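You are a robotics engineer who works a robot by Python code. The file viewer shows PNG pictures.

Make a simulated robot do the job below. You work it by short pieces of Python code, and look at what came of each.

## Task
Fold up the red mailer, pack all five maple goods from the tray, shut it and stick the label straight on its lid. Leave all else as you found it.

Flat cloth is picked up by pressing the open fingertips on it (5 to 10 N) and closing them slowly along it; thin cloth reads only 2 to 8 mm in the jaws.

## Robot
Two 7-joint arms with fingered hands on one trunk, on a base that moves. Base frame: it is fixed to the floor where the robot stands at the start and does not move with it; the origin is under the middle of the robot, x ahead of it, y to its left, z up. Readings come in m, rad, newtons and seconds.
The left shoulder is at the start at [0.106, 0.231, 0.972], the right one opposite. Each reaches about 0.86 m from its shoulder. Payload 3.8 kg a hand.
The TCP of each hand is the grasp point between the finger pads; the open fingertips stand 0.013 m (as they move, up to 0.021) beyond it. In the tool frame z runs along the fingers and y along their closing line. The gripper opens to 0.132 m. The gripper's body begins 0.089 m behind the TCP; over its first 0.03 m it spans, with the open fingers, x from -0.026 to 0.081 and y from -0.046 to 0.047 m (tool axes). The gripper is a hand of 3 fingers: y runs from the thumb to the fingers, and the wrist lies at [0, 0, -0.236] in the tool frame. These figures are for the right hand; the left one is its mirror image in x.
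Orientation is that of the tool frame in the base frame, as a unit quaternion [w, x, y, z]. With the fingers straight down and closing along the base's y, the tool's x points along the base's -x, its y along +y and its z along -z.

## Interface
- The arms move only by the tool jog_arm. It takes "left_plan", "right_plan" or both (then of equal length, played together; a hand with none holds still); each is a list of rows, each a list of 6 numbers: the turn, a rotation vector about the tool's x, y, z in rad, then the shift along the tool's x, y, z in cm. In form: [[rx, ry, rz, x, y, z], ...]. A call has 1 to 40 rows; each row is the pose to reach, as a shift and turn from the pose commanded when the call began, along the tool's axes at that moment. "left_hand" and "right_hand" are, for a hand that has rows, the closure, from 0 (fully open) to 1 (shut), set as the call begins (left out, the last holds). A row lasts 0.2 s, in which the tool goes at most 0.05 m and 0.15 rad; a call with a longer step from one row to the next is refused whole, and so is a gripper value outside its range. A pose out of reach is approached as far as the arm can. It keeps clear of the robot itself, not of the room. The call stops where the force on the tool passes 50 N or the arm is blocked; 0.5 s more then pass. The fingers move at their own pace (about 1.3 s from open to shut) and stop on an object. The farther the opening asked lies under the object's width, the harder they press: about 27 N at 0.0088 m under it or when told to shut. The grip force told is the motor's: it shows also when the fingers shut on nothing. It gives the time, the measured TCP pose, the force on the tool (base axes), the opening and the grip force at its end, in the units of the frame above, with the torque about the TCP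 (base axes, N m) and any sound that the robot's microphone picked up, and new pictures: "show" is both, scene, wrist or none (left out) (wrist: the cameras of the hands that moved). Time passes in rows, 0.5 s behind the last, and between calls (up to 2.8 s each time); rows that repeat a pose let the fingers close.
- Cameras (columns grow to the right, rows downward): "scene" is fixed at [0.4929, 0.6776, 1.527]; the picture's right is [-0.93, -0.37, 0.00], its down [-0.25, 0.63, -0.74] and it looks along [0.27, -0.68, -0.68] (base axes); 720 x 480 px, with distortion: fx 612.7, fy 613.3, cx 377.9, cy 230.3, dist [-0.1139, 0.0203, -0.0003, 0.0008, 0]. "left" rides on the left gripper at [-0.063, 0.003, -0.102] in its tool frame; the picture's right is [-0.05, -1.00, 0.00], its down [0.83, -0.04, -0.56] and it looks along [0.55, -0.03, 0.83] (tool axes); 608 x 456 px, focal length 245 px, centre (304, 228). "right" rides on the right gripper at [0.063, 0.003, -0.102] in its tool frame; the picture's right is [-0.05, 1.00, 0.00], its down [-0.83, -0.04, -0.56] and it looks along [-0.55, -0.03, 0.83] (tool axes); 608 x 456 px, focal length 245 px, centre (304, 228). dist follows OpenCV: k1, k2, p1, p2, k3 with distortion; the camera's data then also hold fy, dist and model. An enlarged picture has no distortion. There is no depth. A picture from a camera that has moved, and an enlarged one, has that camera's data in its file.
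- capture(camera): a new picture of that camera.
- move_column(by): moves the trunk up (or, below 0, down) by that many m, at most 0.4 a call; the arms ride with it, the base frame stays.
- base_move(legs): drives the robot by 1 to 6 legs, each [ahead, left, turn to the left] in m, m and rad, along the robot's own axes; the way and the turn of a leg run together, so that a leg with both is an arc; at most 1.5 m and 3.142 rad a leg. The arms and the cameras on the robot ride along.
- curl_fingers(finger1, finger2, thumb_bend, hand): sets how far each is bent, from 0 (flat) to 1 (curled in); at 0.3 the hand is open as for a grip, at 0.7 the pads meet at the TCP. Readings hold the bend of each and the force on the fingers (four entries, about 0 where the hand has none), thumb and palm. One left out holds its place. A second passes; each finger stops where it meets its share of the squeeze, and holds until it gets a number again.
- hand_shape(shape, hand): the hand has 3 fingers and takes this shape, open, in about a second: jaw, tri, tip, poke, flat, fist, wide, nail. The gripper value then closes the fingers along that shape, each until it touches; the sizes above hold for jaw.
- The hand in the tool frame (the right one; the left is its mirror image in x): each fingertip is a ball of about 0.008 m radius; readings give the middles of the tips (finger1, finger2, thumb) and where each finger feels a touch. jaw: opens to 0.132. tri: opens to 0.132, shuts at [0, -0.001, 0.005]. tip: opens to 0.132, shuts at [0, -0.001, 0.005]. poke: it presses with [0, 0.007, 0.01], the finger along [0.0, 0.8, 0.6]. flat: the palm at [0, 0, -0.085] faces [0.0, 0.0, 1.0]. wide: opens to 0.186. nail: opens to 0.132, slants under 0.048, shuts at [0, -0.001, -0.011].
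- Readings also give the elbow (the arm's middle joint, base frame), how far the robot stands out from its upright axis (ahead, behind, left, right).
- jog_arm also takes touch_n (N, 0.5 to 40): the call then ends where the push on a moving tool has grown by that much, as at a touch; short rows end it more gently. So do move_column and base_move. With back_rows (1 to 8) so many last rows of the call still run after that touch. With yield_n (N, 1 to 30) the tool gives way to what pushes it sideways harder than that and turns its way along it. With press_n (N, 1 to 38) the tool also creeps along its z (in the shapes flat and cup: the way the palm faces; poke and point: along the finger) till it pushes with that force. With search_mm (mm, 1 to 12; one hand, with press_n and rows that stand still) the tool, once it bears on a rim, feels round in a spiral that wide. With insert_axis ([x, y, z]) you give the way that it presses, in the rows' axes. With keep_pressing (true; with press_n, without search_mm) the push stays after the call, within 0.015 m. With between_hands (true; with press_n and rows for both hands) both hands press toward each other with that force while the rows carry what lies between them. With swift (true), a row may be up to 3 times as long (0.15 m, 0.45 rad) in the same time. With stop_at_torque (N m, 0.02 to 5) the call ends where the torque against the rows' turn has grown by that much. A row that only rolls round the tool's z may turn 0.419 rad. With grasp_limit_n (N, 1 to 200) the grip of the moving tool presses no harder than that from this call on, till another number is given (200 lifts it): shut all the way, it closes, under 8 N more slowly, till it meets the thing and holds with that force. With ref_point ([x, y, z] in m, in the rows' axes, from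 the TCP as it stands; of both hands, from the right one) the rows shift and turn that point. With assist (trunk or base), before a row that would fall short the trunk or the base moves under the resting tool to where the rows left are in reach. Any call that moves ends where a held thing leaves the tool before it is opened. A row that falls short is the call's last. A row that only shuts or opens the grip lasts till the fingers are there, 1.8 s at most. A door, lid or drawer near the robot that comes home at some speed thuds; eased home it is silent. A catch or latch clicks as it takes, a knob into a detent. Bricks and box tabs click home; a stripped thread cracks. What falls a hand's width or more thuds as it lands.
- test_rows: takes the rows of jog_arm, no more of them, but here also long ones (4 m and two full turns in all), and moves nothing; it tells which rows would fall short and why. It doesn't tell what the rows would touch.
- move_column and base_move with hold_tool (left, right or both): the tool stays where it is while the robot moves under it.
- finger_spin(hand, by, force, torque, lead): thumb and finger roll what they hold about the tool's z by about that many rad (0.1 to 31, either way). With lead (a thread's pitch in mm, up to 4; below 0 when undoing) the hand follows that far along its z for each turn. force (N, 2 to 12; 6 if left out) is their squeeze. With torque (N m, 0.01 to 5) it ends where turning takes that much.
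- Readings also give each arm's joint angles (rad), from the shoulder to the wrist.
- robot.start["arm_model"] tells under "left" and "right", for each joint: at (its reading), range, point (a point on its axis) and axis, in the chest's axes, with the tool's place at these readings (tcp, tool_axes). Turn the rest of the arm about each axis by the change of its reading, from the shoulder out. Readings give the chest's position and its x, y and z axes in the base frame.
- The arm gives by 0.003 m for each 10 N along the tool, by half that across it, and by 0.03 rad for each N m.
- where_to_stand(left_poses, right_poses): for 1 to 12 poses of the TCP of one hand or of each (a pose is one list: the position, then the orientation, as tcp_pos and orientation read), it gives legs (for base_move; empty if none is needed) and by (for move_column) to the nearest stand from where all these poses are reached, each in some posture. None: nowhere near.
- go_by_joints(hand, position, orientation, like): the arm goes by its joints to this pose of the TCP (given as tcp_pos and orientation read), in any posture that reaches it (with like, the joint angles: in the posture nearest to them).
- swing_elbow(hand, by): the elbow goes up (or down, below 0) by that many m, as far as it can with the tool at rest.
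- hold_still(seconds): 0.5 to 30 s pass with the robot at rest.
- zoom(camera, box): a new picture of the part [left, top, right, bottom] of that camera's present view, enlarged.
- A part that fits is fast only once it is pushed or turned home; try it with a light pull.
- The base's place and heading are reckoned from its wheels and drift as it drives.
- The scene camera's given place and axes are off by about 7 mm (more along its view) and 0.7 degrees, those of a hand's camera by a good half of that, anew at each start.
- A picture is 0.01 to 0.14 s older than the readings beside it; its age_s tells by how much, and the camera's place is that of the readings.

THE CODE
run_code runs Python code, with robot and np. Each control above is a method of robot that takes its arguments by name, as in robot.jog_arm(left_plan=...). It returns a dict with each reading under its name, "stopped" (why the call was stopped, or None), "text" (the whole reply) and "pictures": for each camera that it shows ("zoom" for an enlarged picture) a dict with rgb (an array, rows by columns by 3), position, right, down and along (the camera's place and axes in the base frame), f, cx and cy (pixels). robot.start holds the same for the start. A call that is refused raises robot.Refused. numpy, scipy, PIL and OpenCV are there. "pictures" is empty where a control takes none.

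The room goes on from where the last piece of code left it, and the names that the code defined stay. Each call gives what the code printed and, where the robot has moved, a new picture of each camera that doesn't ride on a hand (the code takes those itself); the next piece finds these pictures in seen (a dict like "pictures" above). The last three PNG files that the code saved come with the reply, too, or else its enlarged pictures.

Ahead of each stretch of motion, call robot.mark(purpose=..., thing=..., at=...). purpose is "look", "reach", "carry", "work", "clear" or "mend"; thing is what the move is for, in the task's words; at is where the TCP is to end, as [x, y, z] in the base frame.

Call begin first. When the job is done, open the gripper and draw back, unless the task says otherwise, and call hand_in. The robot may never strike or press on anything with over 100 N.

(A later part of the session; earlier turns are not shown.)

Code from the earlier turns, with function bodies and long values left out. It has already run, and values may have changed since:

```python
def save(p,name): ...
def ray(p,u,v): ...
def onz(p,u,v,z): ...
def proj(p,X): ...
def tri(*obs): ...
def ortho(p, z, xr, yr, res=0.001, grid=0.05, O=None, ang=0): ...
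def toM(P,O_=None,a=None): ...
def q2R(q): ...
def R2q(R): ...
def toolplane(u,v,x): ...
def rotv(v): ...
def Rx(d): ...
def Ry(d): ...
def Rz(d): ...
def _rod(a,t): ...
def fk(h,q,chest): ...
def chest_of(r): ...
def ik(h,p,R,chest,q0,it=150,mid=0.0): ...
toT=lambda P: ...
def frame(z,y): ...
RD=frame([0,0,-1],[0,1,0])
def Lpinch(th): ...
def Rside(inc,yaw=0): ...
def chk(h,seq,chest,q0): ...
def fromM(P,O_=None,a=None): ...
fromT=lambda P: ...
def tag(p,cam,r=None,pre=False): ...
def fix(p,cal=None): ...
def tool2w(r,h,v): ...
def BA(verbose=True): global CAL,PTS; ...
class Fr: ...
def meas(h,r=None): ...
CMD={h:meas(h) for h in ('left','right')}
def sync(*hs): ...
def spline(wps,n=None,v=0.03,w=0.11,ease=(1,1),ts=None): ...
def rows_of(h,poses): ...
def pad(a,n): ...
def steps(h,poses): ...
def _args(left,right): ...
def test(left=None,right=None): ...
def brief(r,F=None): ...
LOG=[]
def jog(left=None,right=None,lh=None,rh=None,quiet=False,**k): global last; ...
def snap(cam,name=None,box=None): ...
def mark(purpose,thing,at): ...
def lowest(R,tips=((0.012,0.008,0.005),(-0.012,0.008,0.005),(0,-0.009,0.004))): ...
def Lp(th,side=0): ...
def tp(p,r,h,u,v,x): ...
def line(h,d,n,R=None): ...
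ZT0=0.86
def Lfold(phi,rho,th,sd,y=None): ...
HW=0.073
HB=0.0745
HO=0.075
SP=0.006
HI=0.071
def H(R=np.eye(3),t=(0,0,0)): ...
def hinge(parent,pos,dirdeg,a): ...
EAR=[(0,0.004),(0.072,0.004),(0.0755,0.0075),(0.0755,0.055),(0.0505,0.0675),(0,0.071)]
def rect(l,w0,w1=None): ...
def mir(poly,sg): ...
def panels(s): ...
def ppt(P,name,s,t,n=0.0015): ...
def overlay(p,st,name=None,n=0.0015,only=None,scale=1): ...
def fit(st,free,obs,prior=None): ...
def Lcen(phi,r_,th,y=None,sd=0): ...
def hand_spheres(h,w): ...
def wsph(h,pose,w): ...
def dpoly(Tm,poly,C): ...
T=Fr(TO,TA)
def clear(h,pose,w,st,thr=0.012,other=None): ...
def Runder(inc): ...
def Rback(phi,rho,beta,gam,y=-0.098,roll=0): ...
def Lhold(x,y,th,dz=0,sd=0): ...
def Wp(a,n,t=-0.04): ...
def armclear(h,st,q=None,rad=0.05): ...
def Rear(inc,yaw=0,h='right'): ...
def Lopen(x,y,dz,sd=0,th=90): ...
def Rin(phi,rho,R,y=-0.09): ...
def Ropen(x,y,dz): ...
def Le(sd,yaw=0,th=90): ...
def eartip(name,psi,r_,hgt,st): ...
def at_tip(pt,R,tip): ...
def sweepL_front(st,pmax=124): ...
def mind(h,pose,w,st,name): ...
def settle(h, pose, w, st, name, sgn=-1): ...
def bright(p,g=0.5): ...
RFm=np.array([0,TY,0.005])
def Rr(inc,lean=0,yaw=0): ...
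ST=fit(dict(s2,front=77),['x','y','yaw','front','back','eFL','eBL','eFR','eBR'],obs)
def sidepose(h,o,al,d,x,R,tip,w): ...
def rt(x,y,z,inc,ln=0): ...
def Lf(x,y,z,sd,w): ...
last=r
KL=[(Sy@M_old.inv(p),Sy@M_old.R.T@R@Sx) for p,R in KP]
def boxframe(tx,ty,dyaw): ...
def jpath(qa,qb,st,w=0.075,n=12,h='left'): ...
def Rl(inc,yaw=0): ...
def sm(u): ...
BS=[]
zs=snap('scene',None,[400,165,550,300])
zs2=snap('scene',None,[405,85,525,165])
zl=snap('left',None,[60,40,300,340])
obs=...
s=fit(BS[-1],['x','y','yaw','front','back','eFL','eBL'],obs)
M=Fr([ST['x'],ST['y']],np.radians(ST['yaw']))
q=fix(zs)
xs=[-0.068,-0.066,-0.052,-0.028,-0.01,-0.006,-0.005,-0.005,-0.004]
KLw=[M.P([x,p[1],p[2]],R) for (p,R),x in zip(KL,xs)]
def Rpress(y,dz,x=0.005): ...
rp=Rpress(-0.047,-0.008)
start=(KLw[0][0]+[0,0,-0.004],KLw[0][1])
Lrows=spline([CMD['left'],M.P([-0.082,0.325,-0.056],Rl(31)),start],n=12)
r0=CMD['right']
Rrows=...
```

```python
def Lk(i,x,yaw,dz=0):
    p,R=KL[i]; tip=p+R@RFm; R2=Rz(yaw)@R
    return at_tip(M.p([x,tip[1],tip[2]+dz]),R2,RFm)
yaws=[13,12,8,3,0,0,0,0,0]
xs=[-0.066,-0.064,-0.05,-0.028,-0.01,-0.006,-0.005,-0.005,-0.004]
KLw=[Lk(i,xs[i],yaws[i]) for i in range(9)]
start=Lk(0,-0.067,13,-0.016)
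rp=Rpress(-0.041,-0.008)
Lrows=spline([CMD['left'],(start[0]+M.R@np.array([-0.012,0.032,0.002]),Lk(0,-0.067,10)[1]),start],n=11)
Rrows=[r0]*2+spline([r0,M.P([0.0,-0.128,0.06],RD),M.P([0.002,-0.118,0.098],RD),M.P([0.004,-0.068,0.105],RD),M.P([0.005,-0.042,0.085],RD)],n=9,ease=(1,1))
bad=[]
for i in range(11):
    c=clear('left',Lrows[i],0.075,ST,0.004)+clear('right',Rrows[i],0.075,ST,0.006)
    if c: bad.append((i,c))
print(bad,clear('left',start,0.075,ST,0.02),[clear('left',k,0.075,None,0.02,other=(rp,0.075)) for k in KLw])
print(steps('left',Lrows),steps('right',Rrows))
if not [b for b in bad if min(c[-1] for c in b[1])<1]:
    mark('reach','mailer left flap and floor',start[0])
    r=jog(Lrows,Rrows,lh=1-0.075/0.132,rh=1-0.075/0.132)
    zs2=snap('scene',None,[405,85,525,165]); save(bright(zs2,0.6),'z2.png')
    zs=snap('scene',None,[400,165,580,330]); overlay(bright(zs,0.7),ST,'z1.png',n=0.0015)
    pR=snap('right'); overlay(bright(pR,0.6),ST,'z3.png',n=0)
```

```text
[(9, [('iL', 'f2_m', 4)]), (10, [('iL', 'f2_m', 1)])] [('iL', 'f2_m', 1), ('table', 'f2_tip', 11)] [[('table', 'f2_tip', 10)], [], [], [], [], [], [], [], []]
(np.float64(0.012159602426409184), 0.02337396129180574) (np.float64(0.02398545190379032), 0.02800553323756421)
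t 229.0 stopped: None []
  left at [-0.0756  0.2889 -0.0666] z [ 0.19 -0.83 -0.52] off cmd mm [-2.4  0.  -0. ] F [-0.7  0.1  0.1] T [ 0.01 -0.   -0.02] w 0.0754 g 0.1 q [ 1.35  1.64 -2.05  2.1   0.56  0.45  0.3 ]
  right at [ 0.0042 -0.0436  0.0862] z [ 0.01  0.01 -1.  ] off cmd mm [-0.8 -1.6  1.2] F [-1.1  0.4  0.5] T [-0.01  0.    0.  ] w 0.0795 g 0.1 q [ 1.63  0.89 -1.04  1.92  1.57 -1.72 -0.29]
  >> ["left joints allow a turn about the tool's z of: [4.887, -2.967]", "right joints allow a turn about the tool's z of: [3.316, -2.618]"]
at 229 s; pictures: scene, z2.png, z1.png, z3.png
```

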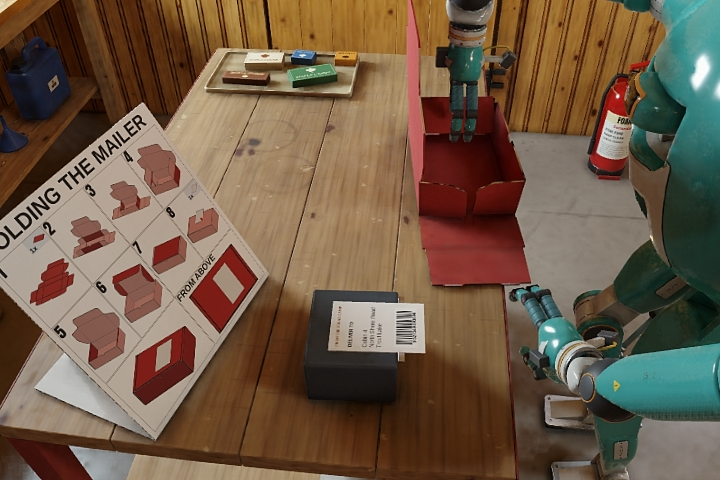

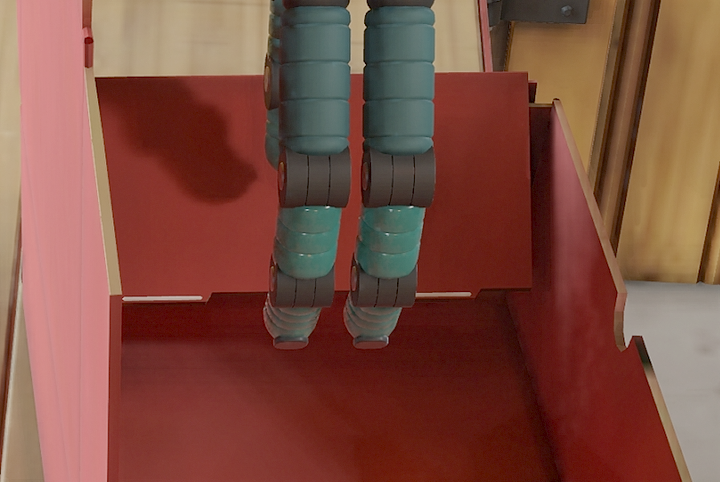

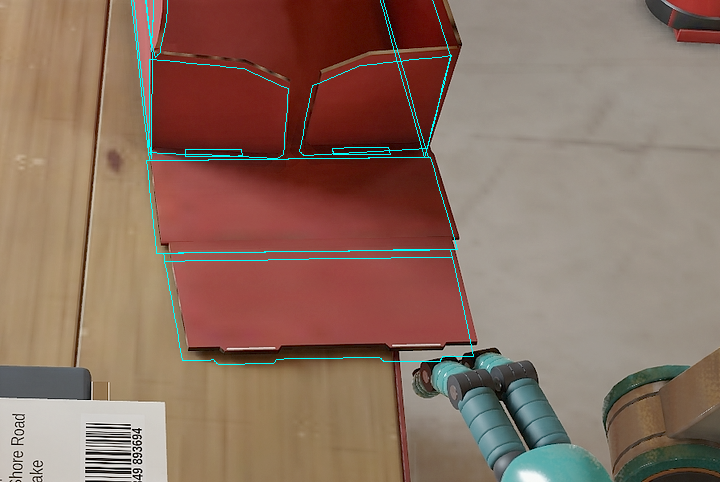

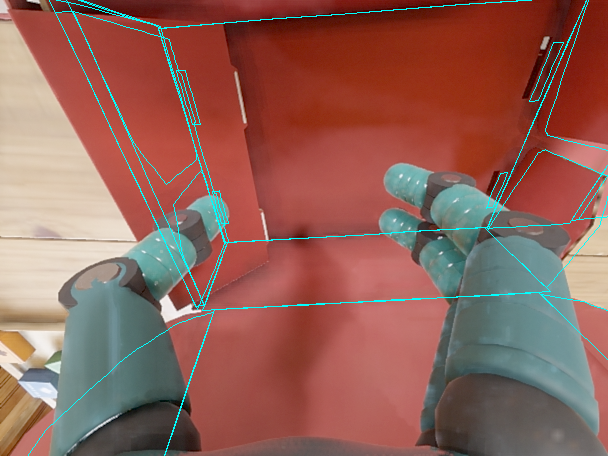

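```python
za=snap('right',None,[500,25,600,115]); save(bright(za,0.5),'z1.png')
zb=snap('right',None,[195,55,295,130]); save(bright(zb,0.55),'z2.png')
zc=snap('scene',None,[60,290,150,380]); save(zc,'z3.png')
```

```text
at 229 s; pictures: z1.png, z2.png, z3.png
```

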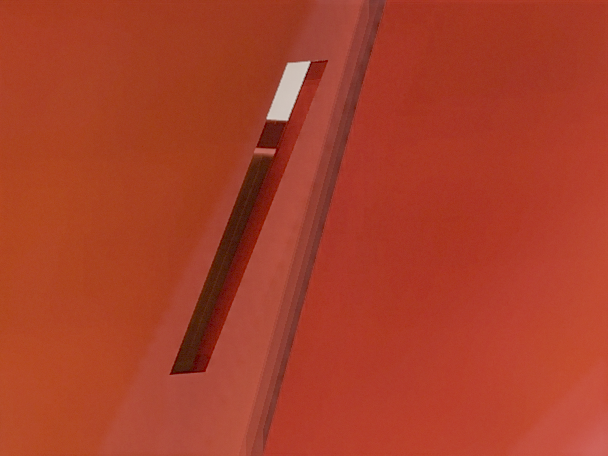

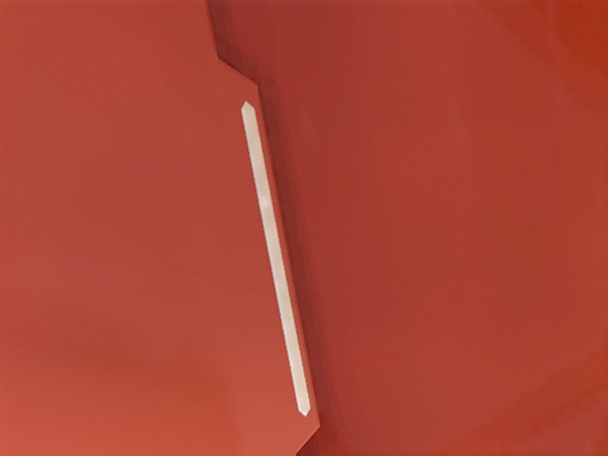

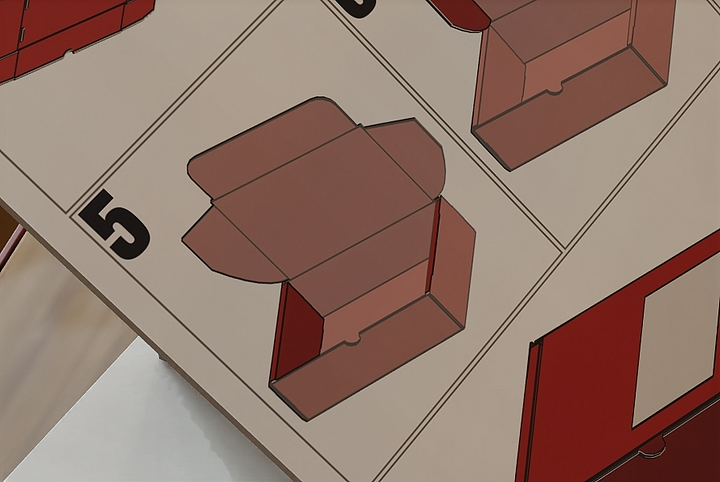

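```python
obs=[(zs,161,244,'oL',HO,-0.0808,0.0015),(zs,459,238,'oL',HO,0.0808,0.0015),(zs,187,347,'iL',HI,-0.0737,0.0015),(zs,477,343,'iL',HI,0.0737,0.0015),
(zs,153,153,'oL',0,-0.0808,0.0015),(zs,432,149,'oL',0,0.0808,0.0015),(zs,459,45,'front',HW,-0.1218,0),
(zs2,557,100,'front',HW,0.1218,0),(zs2,528,72,'iR',0,-0.077,-0.0015),(zs2,532,288,'iR',HI,-0.0737,-0.0015),(zs2,536,83,'oR',HO,-0.0808,0),
(pR,224,24,'iR',HI,-0.0737,-0.0015),(pR,269,263,'iR',HI,0.0737,-0.0015),(pR,173,305,'iR',0,0.077,-0.0015),(pR,12,10,'iR',0,-0.077,-0.0015),
(za,289,63,'base',-0.0583,0.1147,0.0015),(za,171,374,'base',-0.026,0.1147,0.0015)]
s=fit(dict(ST,oR=80,sR=35,iR=100),['x','y','yaw','front','oR','sR','iR'],obs)
ST.update(s); M=Fr([ST['x'],ST['y']],np.radians(ST['yaw'])); print('T',np.round(T.inv(M.O),4),np.degrees(M.a-T.a))
overlay(bright(zs,0.7),s,'z1.png',n=0.0015); overlay(bright(zs2,0.6),s,'z2.png',n=0); overlay(bright(pR,0.6),s,'z3.png',n=0)
for Y in (0.2,0.25,0.267,0.3,0.35):
    a=T.inv(M.p([0,Y,0]))[0]; print(Y,'edge at X',round(-a/np.cos(M.a-T.a),4))
brief(last); print('free edge',np.round(M.inv(ppt(panels(ST),'iR',HI,0,0)),4))
```

```text
{'x': 0.6678, 'y': -0.2016, 'yaw': 22.7, 'front': 85.8, 'oR': 80.2, 'sR': 99.6, 'iR': 30.7} res mm [-0.  -0.1  0.2  0.5  0.2  1.3 -0.1  0.7 -1.6 -0.5  0.2 -0.7  0.3  1.1 -0.3  0.1  0.1  3.1  1.1 -1.1  0.  -3.  -1.  -1.1  0.  -0.9  2.5  0.9 -0.   0.1 -0.4
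  1.  -0.2 -0.4]
T [ 0.0614 -0.5681  0.    ] 6.444239460682878
0.2 edge at X -0.0392
0.25 edge at X -0.0336
0.267 edge at X -0.0317
0.3 edge at X -0.0279
0.35 edge at X -0.0223
t 229.0 stopped: None []
  left at [-0.0723  0.2968 -0.0666] z [ 0.18 -0.84 -0.52] off cmd mm [-2.4  0.  -0. ] F [-0.7  0.1  0.1] T [ 0.01 -0.   -0.02] w 0.0754 g 0.1 q [ 1.35  1.64 -2.05  2.1   0.56  0.45  0.3 ]
  right at [ 0.006  -0.0359  0.0862] z [ 0.01  0.01 -1.  ] off cmd mm [-0.8 -1.6  1.2] F [-1.1  0.4  0.5] T [-0.01  0.    0.  ] w 0.0795 g 0.1 q [ 1.63  0.89 -1.04  1.92  1.57 -1.72 -0.29]
free edge [ 0.     -0.0691  0.0394]
at 229 s; pictures: z1.png, z2.png, z3.png
```

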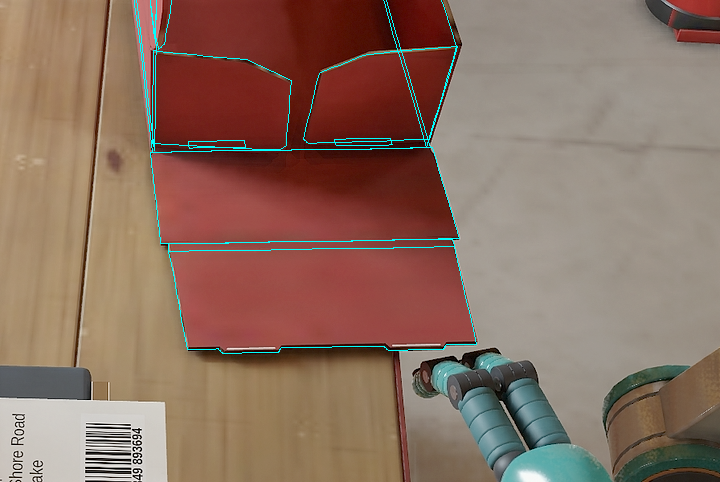

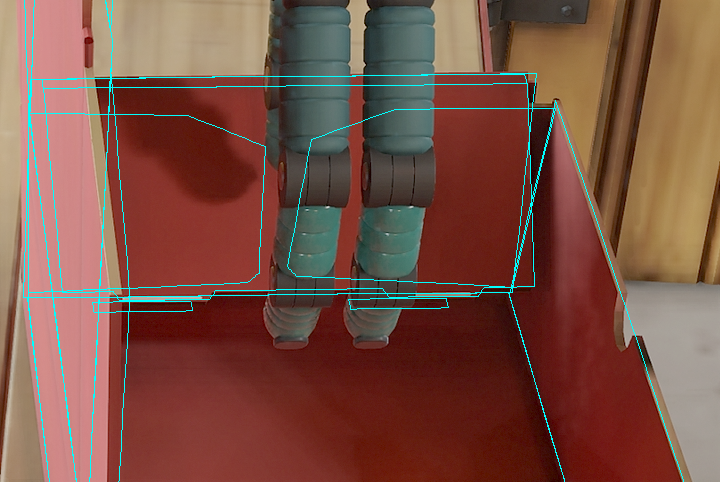

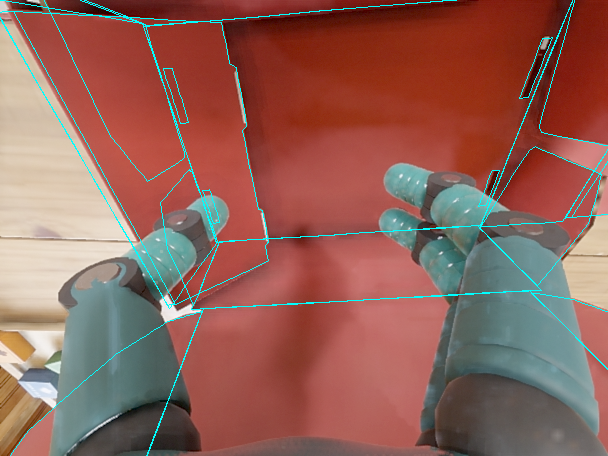

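```python
za=snap('right',None,[0,0,100,75]); save(bright(za,0.6),'z1.png')
zb=snap('right',None,[140,265,220,325]); save(bright(zb,0.55),'z2.png')
zc=snap('scene',None,[478,88,514,112]); save(bright(zc,0.6),'z3.png')
for sR,iR,oR in ((35,95,78),(65,65,78),(95,35,80)):
    P=panels(dict(ST,sR=sR,iR=iR,oR=oR))
    for nm,z,e in (('za',za,-1),('zb',zb,1),('zc',zc,-1)):
        q=fix(z)
        print(sR,nm,[ (pn,a,np.round(proj(q,ppt(P,pn,a,e*t,-0.0015))[0]).tolist()) for pn,a,t in (('oR',HO,0.0808),('sR',0,0.077),('sR',SP,0.077),('iR',0,0.077))])
```

```text
35 za [('oR', 0.075, [-133.0, -5.0]), ('sR', 0, [-94.0, 82.0]), ('sR', 0.006, [-162.0, 62.0]), ('iR', 0, [-139.0, 56.0])]
35 zb [('oR', 0.075, [182.0, 326.0]), ('sR', 0, [162.0, 308.0]), ('sR', 0.006, [159.0, 357.0]), ('iR', 0, [178.0, 363.0])]
35 zc [('oR', 0.075, [335.0, 186.0]), ('sR', 0, [308.0, 181.0]), ('sR', 0.006, [316.0, 153.0]), ('iR', 0, [320.0, 156.0])]
65 za [('oR', 0.075, [-133.0, -5.0]), ('sR', 0, [-98.0, 80.0]), ('sR', 0.006, [-83.0, 61.0]), ('iR', 0, [-57.0, 58.0])]
65 zb [('oR', 0.075, [182.0, 326.0]), ('sR', 0, [164.0, 313.0]), ('sR', 0.006, [198.0, 343.0]), ('iR', 0, [215.0, 343.0])]
65 zc [('oR', 0.075, [335.0, 186.0]), ('sR', 0, [309.0, 178.0]), ('sR', 0.006, [319.0, 173.0]), ('iR', 0, [321.0, 178.0])]
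95 za [('oR', 0.075, [-99.0, -11.0]), ('sR', 0, [-55.0, 72.0]), ('sR', 0.006, [41.0, 62.0]), ('iR', 0, [60.0, 61.0])]
95 zb [('oR', 0.075, [206.0, 330.0]), ('sR', 0, [196.0, 318.0]), ('sR', 0.006, [259.0, 319.0]), ('iR', 0, [269.0, 317.0])]
95 zc [('oR', 0.075, [339.0, 192.0]), ('sR', 0, [314.0, 186.0]), ('sR', 0.006, [322.0, 206.0]), ('iR', 0, [323.0, 210.0])]
at 229 s; pictures: z1.png, z2.png, z3.png
```

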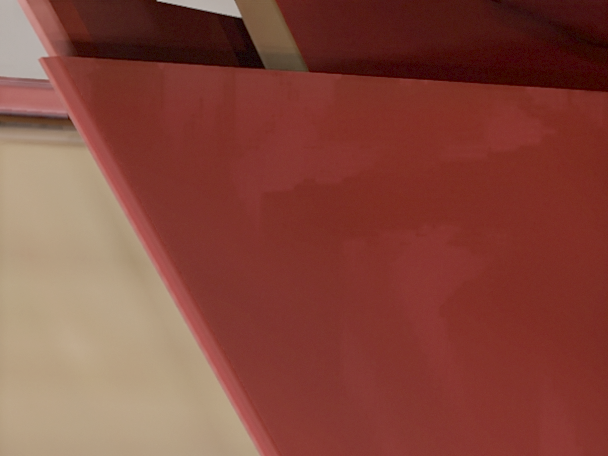

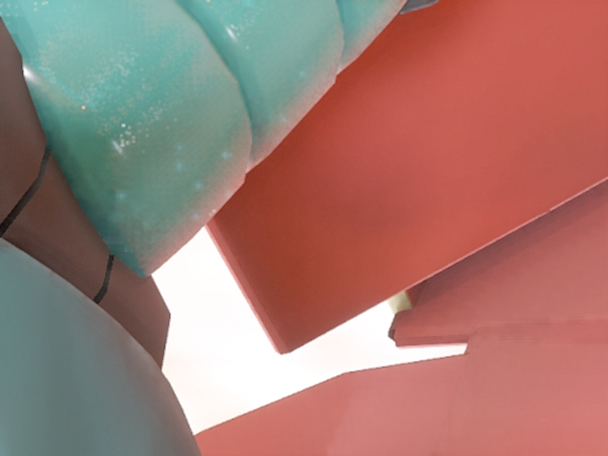

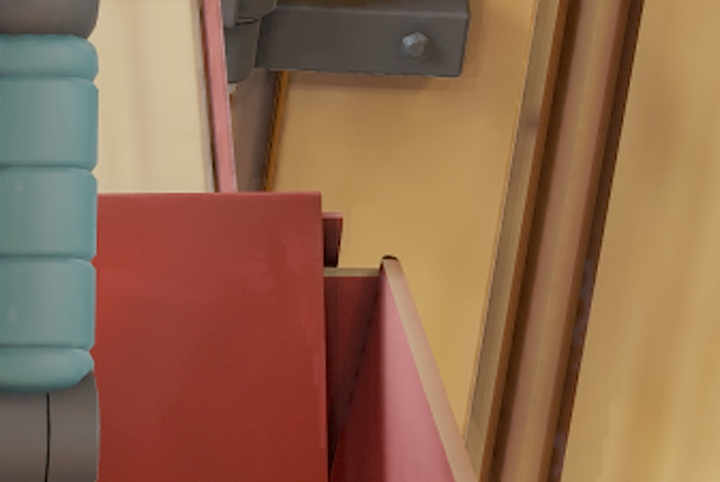

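```python
ST.update(fit(dict(ST,sR=48,iR=82,oR=84),['oR','iR'],obs))
print('free edge',np.round(M.inv(ppt(panels(ST),'iR',HI+0.003,0,0)),4))
K=[(90,14,.045,-.01,72),(90,45,.047,-.006,78),(90,80,.049,-.005,85),(90,105,.049,-.005,89),(90,126,.049,-.005,90),(90,145,.052,-.004,90)]
KS=[sidepose('left',o,al,d,x,Rl(inc),RFm,0.075) for o,al,d,x,inc in K]
for (p,s_),k in zip(KS,K): print(k,np.round(M.inv(p[0]),4))
for yaw in (0,45,90,-45):
  for w,Y in ((0.0,-0.03),(0.03,-0.03),(0.075,-0.02),(0.075,-0.035)):
    ps=M.P([0.003,Y,0.016],Rz(yaw)@RD); out={}
    for p,s_ in KS:
        for c in clear('right',ps,w,s_,0.02,other=(p,0.075)):
            if c[0] not in('base','table'): out[c[:-1]]=min(out.get(c[:-1],99),c[-1])
    print(yaw,w,Y,out)
```

```text
{'oR': 84.7, 'iR': 83.3} res mm [-0.  -0.1  0.2  0.5  0.2  1.3 -0.1  0.7 -1.6 -0.5  0.2 -0.7  0.3  1.1 -0.3  0.1  1.5  0.5  1.1 -0.3  1.2 -0.6 -0.4 -1.   0.4 -1.4  4.7  5.5 -1.8 -2.1 -0.4
  1.  -0.2 -0.4]
free edge [ 0.     -0.0665  0.037 ]
(90, 14, 0.045, -0.01, 72) [-0.01    0.1657  0.119 ]
(90, 45, 0.047, -0.006, 78) [-0.006   0.1399  0.1171]
(90, 80, 0.049, -0.005, 85) [-0.005   0.1187  0.0995]
(90, 105, 0.049, -0.005, 89) [-0.005   0.1147  0.0804]
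(90, 126, 0.049, -0.005, 90) [-0.005   0.1187  0.0628]
(90, 145, 0.052, -0.004, 90) [-0.004   0.1259  0.046 ]
0 0.0 -0.03 {('iR', 'th_m'): 2}
0 0.03 -0.03 {('iR', 'th_m'): -9}
0 0.075 -0.02 {('iR', 'th_m'): -9, ('iL', 'f2_p'): 16, ('iL', 'f1_m'): 3, ('HAND', 'f1_m', 'f1_tip'): 18, ('HAND', 'f2_m', 'f2_d'): 14, ('HAND', 'f1_m', 'f1_m'): 17}
0 0.075 -0.035 {('eFR', 'th_m'): 19, ('eBR', 'th_m'): 18, ('iR', 'th_m'): -11, ('iL', 'f1_m'): 18}
45 0.0 -0.03 {('iR', 'th_m'): 9}
45 0.03 -0.03 {('iR', 'th_m'): -1}
45 0.075 -0.02 {('iR', 'th_m'): -2, ('iL', 'f2_p'): 19, ('iL', 'f2_m'): 8, ('HAND', 'f2_p', 'f1_d'): 25, ('HAND', 'f2_m', 'f1_d'): 22}
45 0.075 -0.035 {('iR', 'th_m'): -9}
90 0.0 -0.03 {('iR', 'f1_m'): 14}
90 0.03 -0.03 {('back', 'th_m'): 18, ('iR', 'f1_m'): 14}
90 0.075 -0.02 {('front', 'f1_m'): 19, ('back', 'th_m'): 11, ('lid', 'th_m'): 15, ('HAND', 'box', 'f2_m'): 17}
90 0.075 -0.035 {('front', 'f1_m'): 19, ('back', 'th_m'): 11, ('lid', 'th_m'): 15, ('iR', 'f1_m'): 9}
-45 0.0 -0.03 {('iR', 'th_m'): 9, ('HAND', 'cam', 'f1_m'): 22}
-45 0.03 -0.03 {('iR', 'th_m'): 0, ('HAND', 'cam', 'f1_m'): 22}
-45 0.075 -0.02 {('back', 'f2_m'): 18, ('iR', 'th_m'): -2, ('iL', 'f1_p'): 18, ('HAND', 'cam', 'f1_m'): 13, ('iL', 'f1_m'): 8}
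-45 0.075 -0.035 {('back', 'f2_m'): 18, ('iR', 'th_m'): -9}
at 229 s; pictures: none, as the robot has not moved
```

```python
KLw=[Lk(i,xs[i],yaws[i]) for i in range(4)]+[k[0] for k in KS]
start=Lk(0,-0.066,13,-0.016)
rp=M.P([0.006,-0.021,0.0075],RD)
Rrows=spline([CMD['right'],M.P([0.006,-0.022,0.075],RD),M.P([0.006,-0.021,0.04],RD),rp],n=9,ts=[3,2.5,3])
Lrows=spline([CMD['left'],start],n=9)+spline([start]+KLw[1:6],n=22,ease=(1,1))
Rrows=pad(Rrows,len(Lrows))
print(steps('left',Lrows),steps('right',Rrows))
bad=[(i,c) for i,x in enumerate(Lrows) for c in clear('left',x,0.075,None,0.006,other=(rp,0.005))]; print(bad)
bad2=[(i,c) for i,x in enumerate(Lrows[14:]) for c in clear('left',x,0.075,dict(ST,oL=90),0.01) if c[0] in('dL','lid','back','front','tuck')]; print(bad2)
t=robot.test_rows(**_args(Lrows,Rrows))['text']; print(t[:200])
if not bad and not bad2 and t.startswith('every'):
    mark('work','mailer left side wall',Lrows[-1][0])
    r=jog(Lrows,Rrows,rh=0.97)
    print(r['left_finger forces'],r['right_finger forces'])
    s=KS[1][1]
    zs=snap('scene',None,[380,60,590,300]); overlay(bright(zs,0.7),s,'z1.png',n=0)
    pL=snap('left'); overlay(bright(pL,0.65),s,'z2.png',n=0,only=['oL','sL','iL','front','base'])
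    pR=snap('right'); overlay(bright(pR,0.65),s,'z3.png',n=0,only=['oL','sL','iL','front','base','iR','slot'])
```

```text
(np.float64(0.017484855445375334), 0.060697302805705435) (np.float64(0.018656825293253215), 0.0016993569286199047)
[]
[]
every row is in reach
left fingertips at the last pose, as now bent (base frame): [[0.614, -0.122, 0.981], [0.636, -0.112, 0.981], [0.59, -0.034, 0.962]]
right fingertips at the last pose, as now bent
t 235.6 stopped: None []
  left at [-0.0073  0.1403  0.1166] z [-0.   -0.21 -0.98] off cmd mm [-1.3  0.3 -0.5] F [-1.1  3.4  0.7] T [-0.04 -0.   -0.04] w 0.0741 g 0.1 q [ 2.43  1.08 -2.    2.08 -1.08  0.9   2.88]
  right at [ 0.0048 -0.0201  0.013 ] z [ 0.01  0.01 -1.  ] off cmd mm [-1.2  0.9  5.5] F [-0.4 -0.4 10.8] T [-0.05  0.05  0.05] w 0.0063 g 7.8 q [ 1.54  0.82 -1.14  1.9   1.42 -1.61 -0.29]
  >> ["left joints allow a turn about the tool's z of: [5.934, -0.524]", "right joints allow a turn about the tool's z of: [3.316, -2.618]"]
[2.1, 1.0, 0.1, 0.0, 0.0, 0.0] [4.3, 4.8, 0.0, 0.1, 7.7, 0.1]
at 236 s; pictures: scene, z1.png, z2.png, z3.png
```

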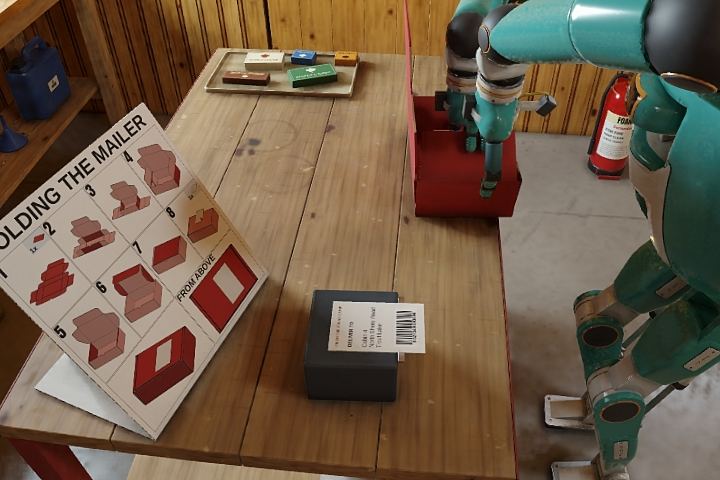

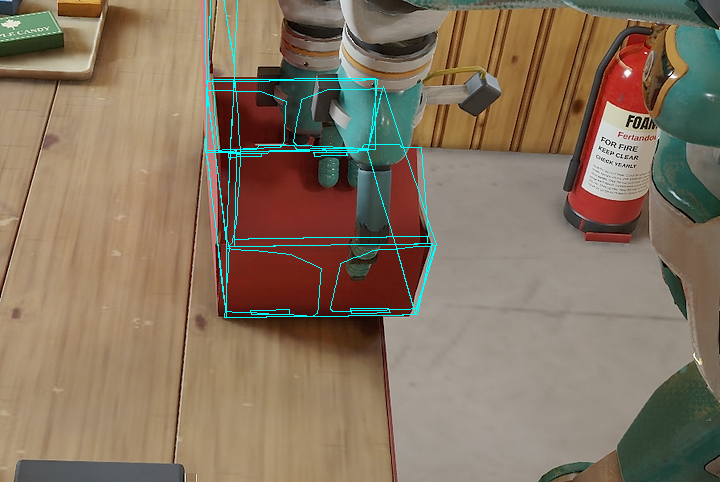

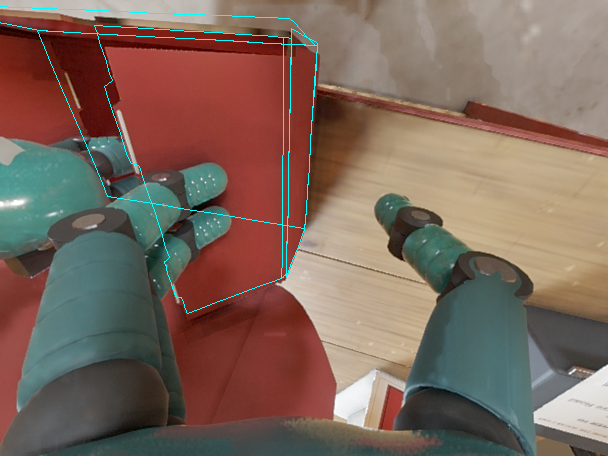

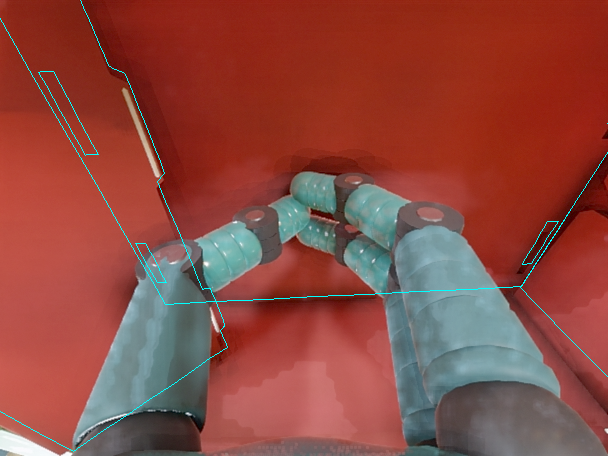

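```python
zs=snap('scene',None,[400,120,540,230]); save(bright(zs,0.6),'z1.png')
zl=snap('left',None,[80,0,360,330]); save(bright(zl,0.6),'z2.png')
zl2=snap('left',None,[255,10,335,70]); save(bright(zl2,0.55),'z3.png')
```

```text
at 236 s; pictures: z1.png, z2.png, z3.png
```

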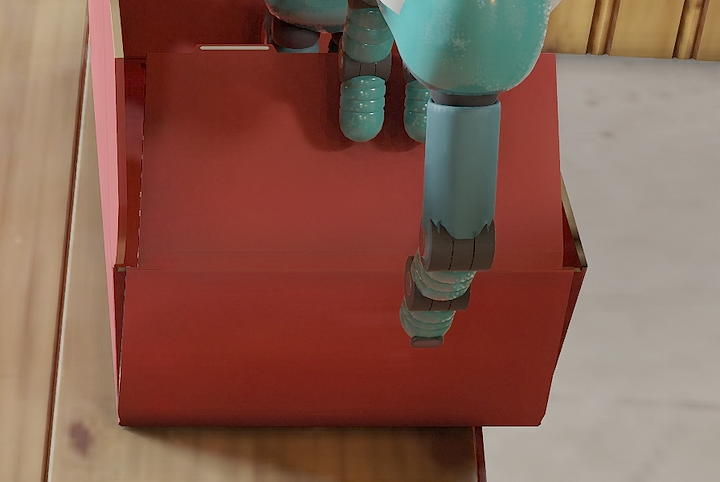

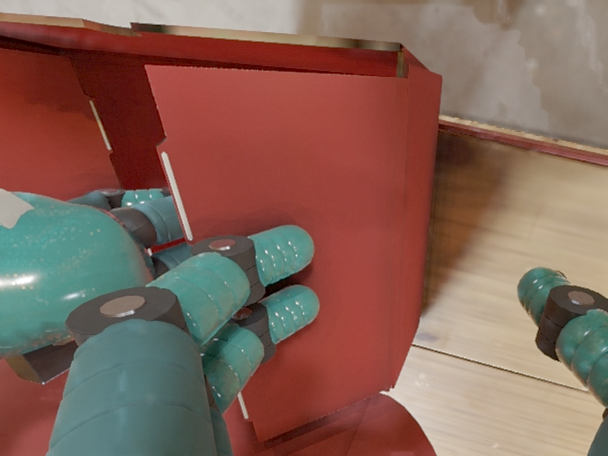

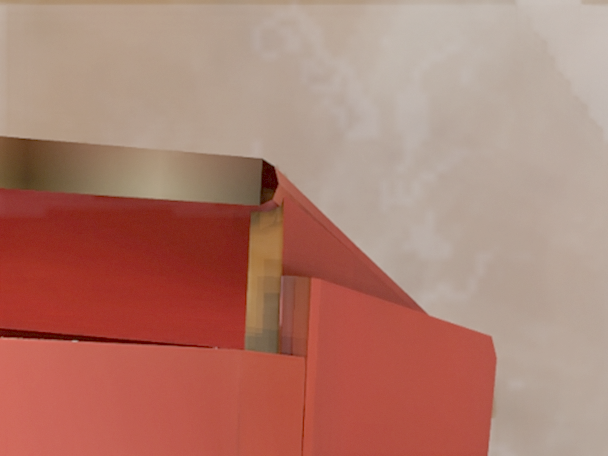

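```python
obs=[(zs,119,425,'oL',0,-0.0808,-0.0015),(zs,541,425,'oL',0,0.0808,-0.0015),(zs,127,269,'oL',HO,-0.0808,-0.0015),(zs,574,270,'oL',HO,0.0808,-0.0015),
(zs,147,54,'iL',HI,-0.0737,-0.0015),(zs,555,55,'iL',HI,0.0737,-0.0015),(zs,584,266,'front',HW,-0.1218,0),(zs,118,266,'back',HB,0.1205,0),
(zl,145,65,'iL',HI,0.0737,-0.0015),(zl,259,441,'iL',HI,-0.0737,-0.0015),(zl,441,75,'oL',0,0.0808,-0.0015),(zl2,312,278,'oL',HO,0.0808,-0.0015),(zl2,266,182,'front',HW,-0.1218,0)]
s=fit(dict(ST,oL=90,sL=22,iL=22),['x','y','yaw','front','back','oL','iL'],obs)
ST.update(s); M=Fr([ST['x'],ST['y']],np.radians(ST['yaw'])); print('T',np.round(T.inv(M.O),4),np.degrees(M.a-T.a)); brief(last)
overlay(bright(zs,0.6),s,'z1.png',n=-0.0015); overlay(bright(zl,0.6),s,'z2.png',n=-0.0015,only=['oL','sL','iL','front','eFL'])
```

```text
{'x': 0.672, 'y': -0.2014, 'yaw': 21.6, 'front': 85.4, 'back': 86.9, 'oL': 89.2, 'iL': 23.6} res mm [-0.9  0.4  0.3  0.  -0.3  0.8 -0.   0.1 -0.6  0.6 -0.6  0.1 -0.2  0.8 -0.  -1.1 -0.7 -0.7 -0.4  0.6 -0.1  0.   0.4 -0.5 -0.  -0.1]
T [ 0.0655 -0.5691  0.    ] 5.333132212797548
t 235.6 stopped: None []
  left at [-0.014   0.1415  0.1166] z [ 0.   -0.21 -0.98] off cmd mm [-1.3  0.3 -0.5] F [-1.1  3.4  0.7] T [-0.04 -0.   -0.04] w 0.0741 g 0.1 q [ 2.43  1.08 -2.    2.08 -1.08  0.9   2.88]
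  right at [ 0.0012 -0.0186  0.013 ] z [ 0.01  0.01 -1.  ] off cmd mm [-1.2  0.9  5.5] F [-0.4 -0.4 10.8] T [-0.05  0.05  0.05] w 0.0063 g 7.8 q [ 1.54  0.82 -1.14  1.9   1.42 -1.61 -0.29]
at 236 s; pictures: z1.png, z2.png
```

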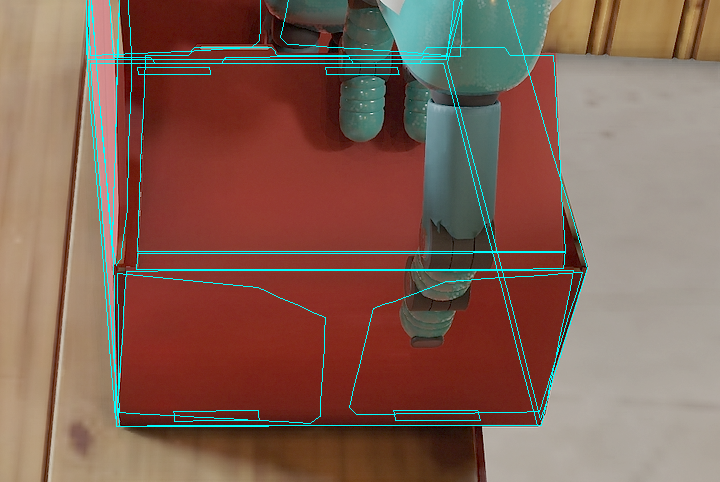

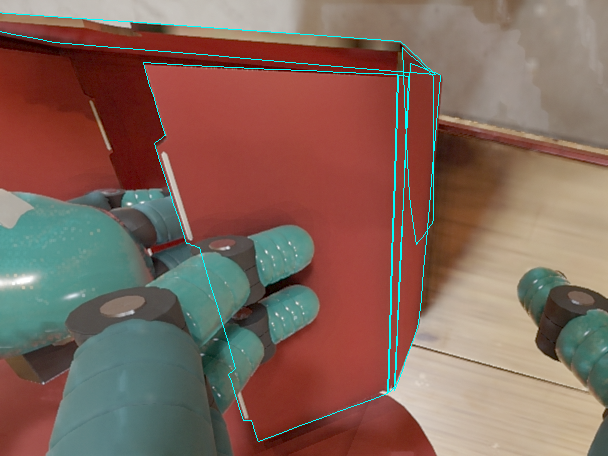

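```python
K=[(90,80,.049,-.008,85),(90,105,.050,-.005,89),(90,126,.051,-.003,90)]
KS=[sidepose('left',o,al,d,x,Rl(inc),RFm,0.075) for o,al,d,x,inc in K]
e=M.P([-0.001,0.1205,0.044],Rl(90))
Lrows=spline([CMD['left']]+[k[0] for k in KS]+[e],n=12)
for x in Lrows: print(np.round(M.inv(x[0]),4),clear('left',x,0.075,None,0.01,other=(meas('right'),0.005)))
t=robot.test_rows(**_args(Lrows,None))['text']; print(t[:100],steps('left',Lrows))
if t.startswith('every'):
    mark('work','mailer left inner wall',Lrows[-1][0])
    r=jog(Lrows,None,touch_n=10)
    print(r['left_finger forces'],r['right_finger forces'],r['left_fingertips'])
    s=dict(ST,oL=90,sL=69,iL=69)
    pL=snap('left'); overlay(bright(pL,0.65),s,'z2.png',n=-0.0015,only=['oL','sL','iL','front','base'])
    zs=snap('scene',None,[400,160,445,205]); overlay(bright(zs,0.55),s,'z1.png',n=-0.0015,only=['oL','sL','iL'])
    zl2=snap('left',None,[270,0,370,75]); save(bright(zl2,0.55),'z3.png')
```

```text
[-0.0122  0.1378  0.116 ] []
[-0.0113  0.1323  0.1134] []
[-0.0102  0.1259  0.1088] []
[-0.0088  0.1208  0.1031] []
[-0.0073  0.1174  0.0964] []
[-0.0057  0.1146  0.0874] [('HAND', 'f2_m', 'body', 24)]
[-0.0049  0.1137  0.0781] [('HAND', 'f2_m', 'body', 21)]
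[-0.0039  0.1153  0.0691] [('HAND', 'f2_m', 'body', 23)]
[-0.0028  0.1173  0.0601] []
[-0.002   0.1188  0.0524] []
[-0.0013  0.1199  0.047 ] []
[-0.001   0.1205  0.044 ] []
every row is in reach
left fingertips at the last pose, as now bent (base frame): [[0.631, -0.134, 0 (np.float64(0.009549411134835192), 0.03368220279753272)
t 239.5 stopped: None []
  left at [-0.002   0.12    0.0443] z [-0.   -0.01 -1.  ] off cmd mm [-1.  -0.5  0.3] F [-0.3 -0.4  2. ] T [-0.09  0.   -0.03] w 0.076 g 0.2 q [ 2.38  0.77 -2.09  1.93 -1.14  0.9   2.97]
  right at [ 0.0013 -0.0186  0.013 ] z [ 0.01  0.01 -1.  ] off cmd mm [-1.1  0.9  5.5] F [ 1.5  1.2 11.4] T [-0.04  0.04 -0.01] w 0.0063 g 7.8 q [ 1.54  0.82 -1.13  1.91  1.42 -1.61 -0.29]
  >> ["left joints allow a turn about the tool's z of: [6.109, -0.524]"]
[1.4, 0.9, 0.1, 0.0, 0.1, 0.1] [4.6, 5.0, 0.1, 0.1, 7.0, 0.0] [[-0.0122, 0.0456, 0.0045], [0.0124, 0.0462, 0.0048], [0.0001, -0.0475, 0.005]]
at 240 s; pictures: scene, z2.png, z1.png, z3.png
```

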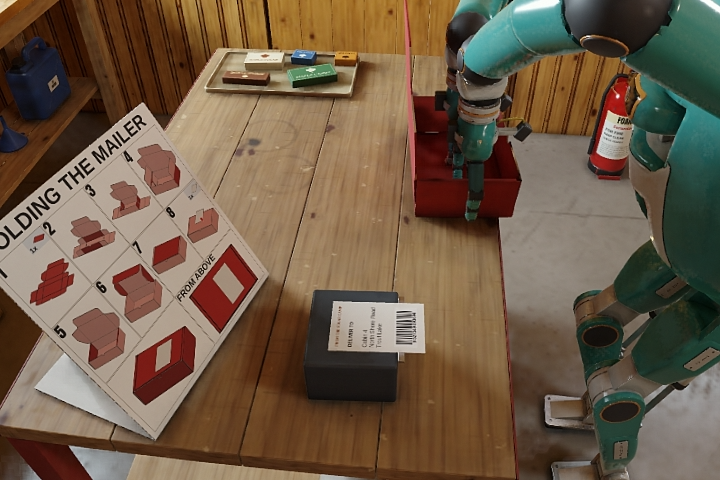

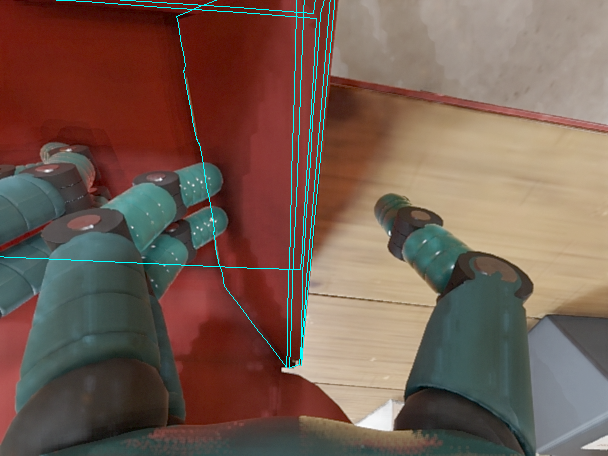

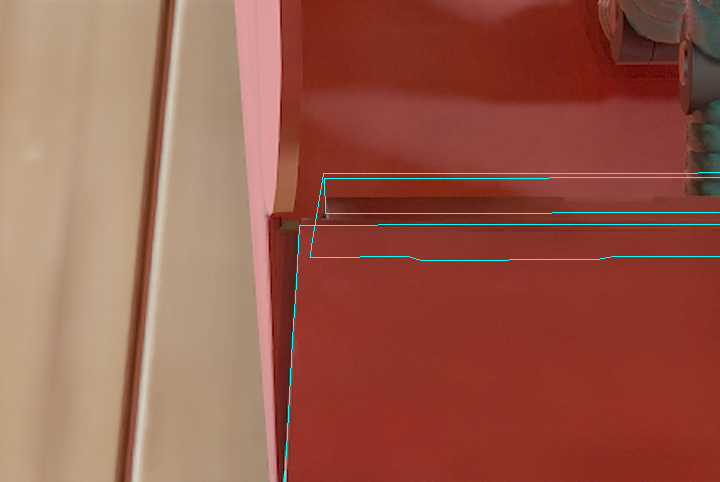

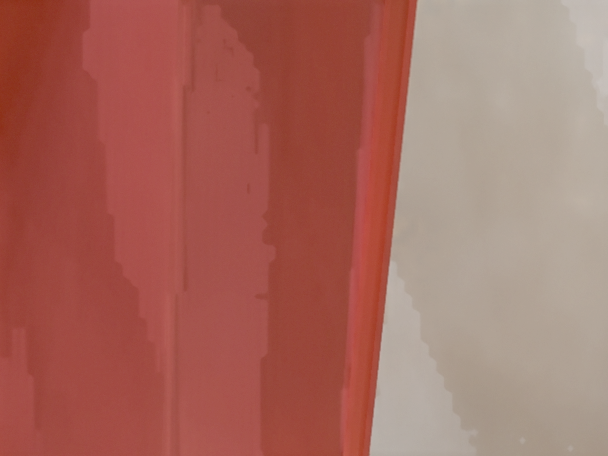

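```python
def extra(r): return [l for l in r['text'].split('\n') if not l.startswith(('left_','right_','time_s','trunk travel','robot x','stands out','chest','left joints','right joints'))]
def tips(h,r=None):
    r=last if r is None else r; p,Rm=meas(h,r); return [np.round(M.inv(p+Rm@np.array(t)),4).tolist() for t in r[h+'_fingertips']]
mark('work','mailer left inner wall tabs',meas('left')[0])
r=robot.curl_fingers(finger1=0.74,finger2=0.74,thumb_bend=0.69,hand='left'); last=r; LOG.append(r); brief(r); print(extra(r),r['left_bend'],r['left_finger forces'],tips('left'))
for k in range(3):
    if min(r['left_bend'][:2])>0.66: break
    r=robot.hold_still(seconds=0.5); last=r; LOG.append(r); print(r['time_s'],extra(r),r['left_bend'],r['left_finger forces'],tips('left'),r['left_ft_force'])
pR=snap('right'); save(bright(pR,0.55),'z1.png')
pL=snap('left'); save(bright(pL,0.6),'z2.png')
```

```text
t 240.8 stopped: None []
  left at [-0.0014  0.1221  0.0452] z [ 0.  0. -1.] off cmd mm [-0.4  1.6  1.2] F [-0.7  1.6  1.1] T [0.04 0.01 0.  ] w 0.0336 g 3.8 q [ 2.38  0.77 -2.09  1.93 -1.14  0.9   2.97]
  right at [ 0.0013 -0.0187  0.013 ] z [ 0.01  0.01 -1.  ] off cmd mm [-1.1  0.8  5.5] F [-0.4 -1.6 10.4] T [-0.   -0.01  0.02] w 0.0063 g 7.2 q [ 1.54  0.82 -1.13  1.91  1.42 -1.61 -0.29]
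[] [0.53, 0.53, 0.7] [1.4, 1.4, 0.0, 0.0, 5.1, 0.0] [[-0.0139, 0.0873, 0.0393], [0.0103, 0.087, 0.0389], [-0.001, 0.1342, 0.0397]]
241.3 [] [0.54, 0.54, 0.67] [1.3, 1.3, 0.0, 0.0, 4.1, 0.0] [[-0.0139, 0.087, 0.0389], [0.0103, 0.0866, 0.0384], [-0.001, 0.1335, 0.0416]] [-0.9, 2.1, 0.3]
241.9 [] [0.54, 0.54, 0.67] [1.3, 1.3, 0.0, 0.0, 5.4, 0.0] [[-0.0132, 0.0863, 0.0367], [0.011, 0.0859, 0.0363], [-0.0006, 0.1318, 0.0396]] [-1.7, 3.5, -0.4]
242.4 [] [0.54, 0.54, 0.67] [1.3, 1.2, 0.1, 0.0, 5.2, 0.1] [[-0.0132, 0.0863, 0.0366], [0.011, 0.0859, 0.0362], [-0.0006, 0.1318, 0.0395]] [-1.8, 3.2, -0.7]
at 242 s; pictures: scene, z1.png, z2.png
```

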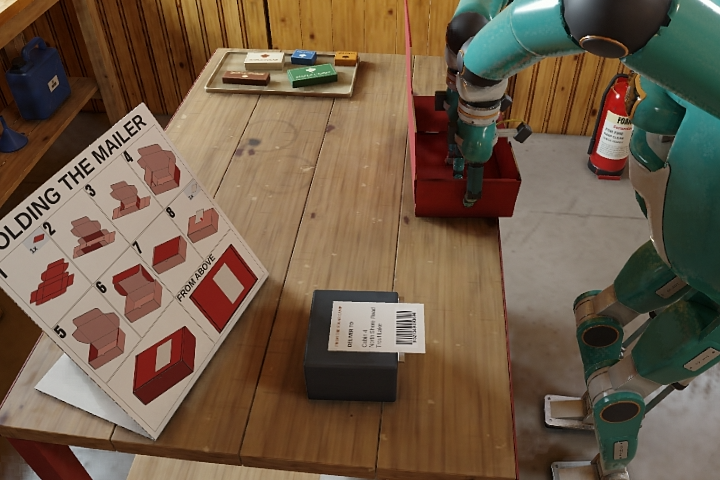

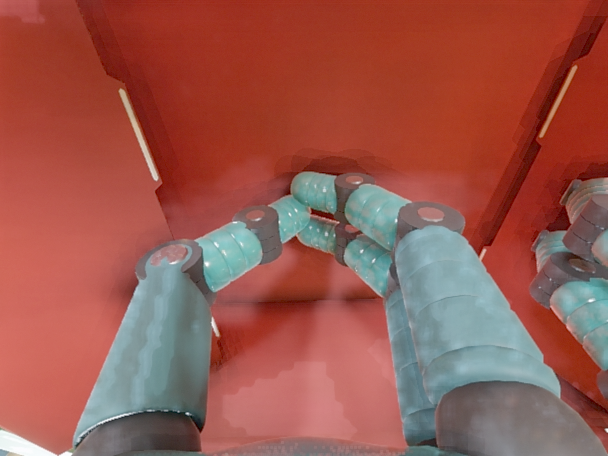

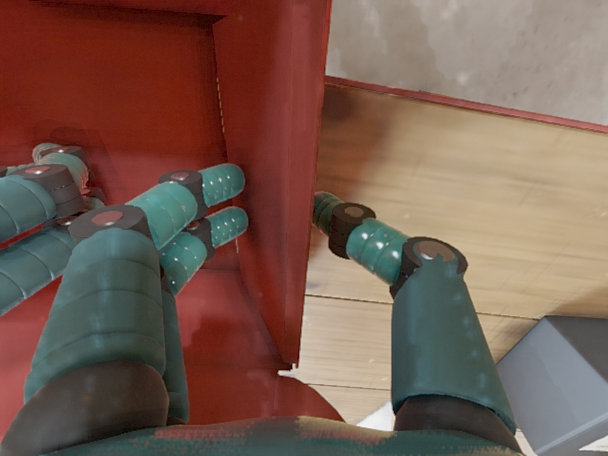

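```python
e=M.P([-0.001,0.1305,0.042],Rl(90))
Lrows=spline([CMD['left'],e],n=5)+[e]*4
r=jog(Lrows,None,lh=1.0)
print(r['left_bend'],r['left_finger forces'],tips('left'))
pR=snap('right'); save(bright(pR,0.55),'z1.png')
pL=snap('left'); save(bright(pL,0.6),'z2.png')
```

```text
t 244.2 stopped: None []
  left at [-0.0023  0.1252  0.0427] z [-0.   -0.01 -1.  ] off cmd mm [-1.3 -5.3  0.7] F [ 0.7 -4.3  0.2] T [-0.16 -0.    0.01] w 0.0228 g 27.3 q [ 2.38  0.79 -2.1   1.95 -1.16  0.88  2.97]
  right at [ 0.0012 -0.0187  0.013 ] z [ 0.01  0.01 -1.  ] off cmd mm [-1.2  0.8  5.5] F [ 0.1  0.1 11.3] T [-0.03  0.03  0.02] w 0.0063 g 7.4 q [ 1.54  0.82 -1.13  1.91  1.42 -1.61 -0.29]
  >> ["left joints allow a turn about the tool's z of: [6.109, -0.524]"]
[0.59, 0.59, 0.7] [11.5, 11.5, 0.0, 0.1, 19.5, 0.0] [[-0.0139, 0.0995, 0.0401], [0.0093, 0.0988, 0.0389], [-0.0028, 0.1315, 0.0422]]
at 244 s; pictures: scene, z1.png, z2.png
```

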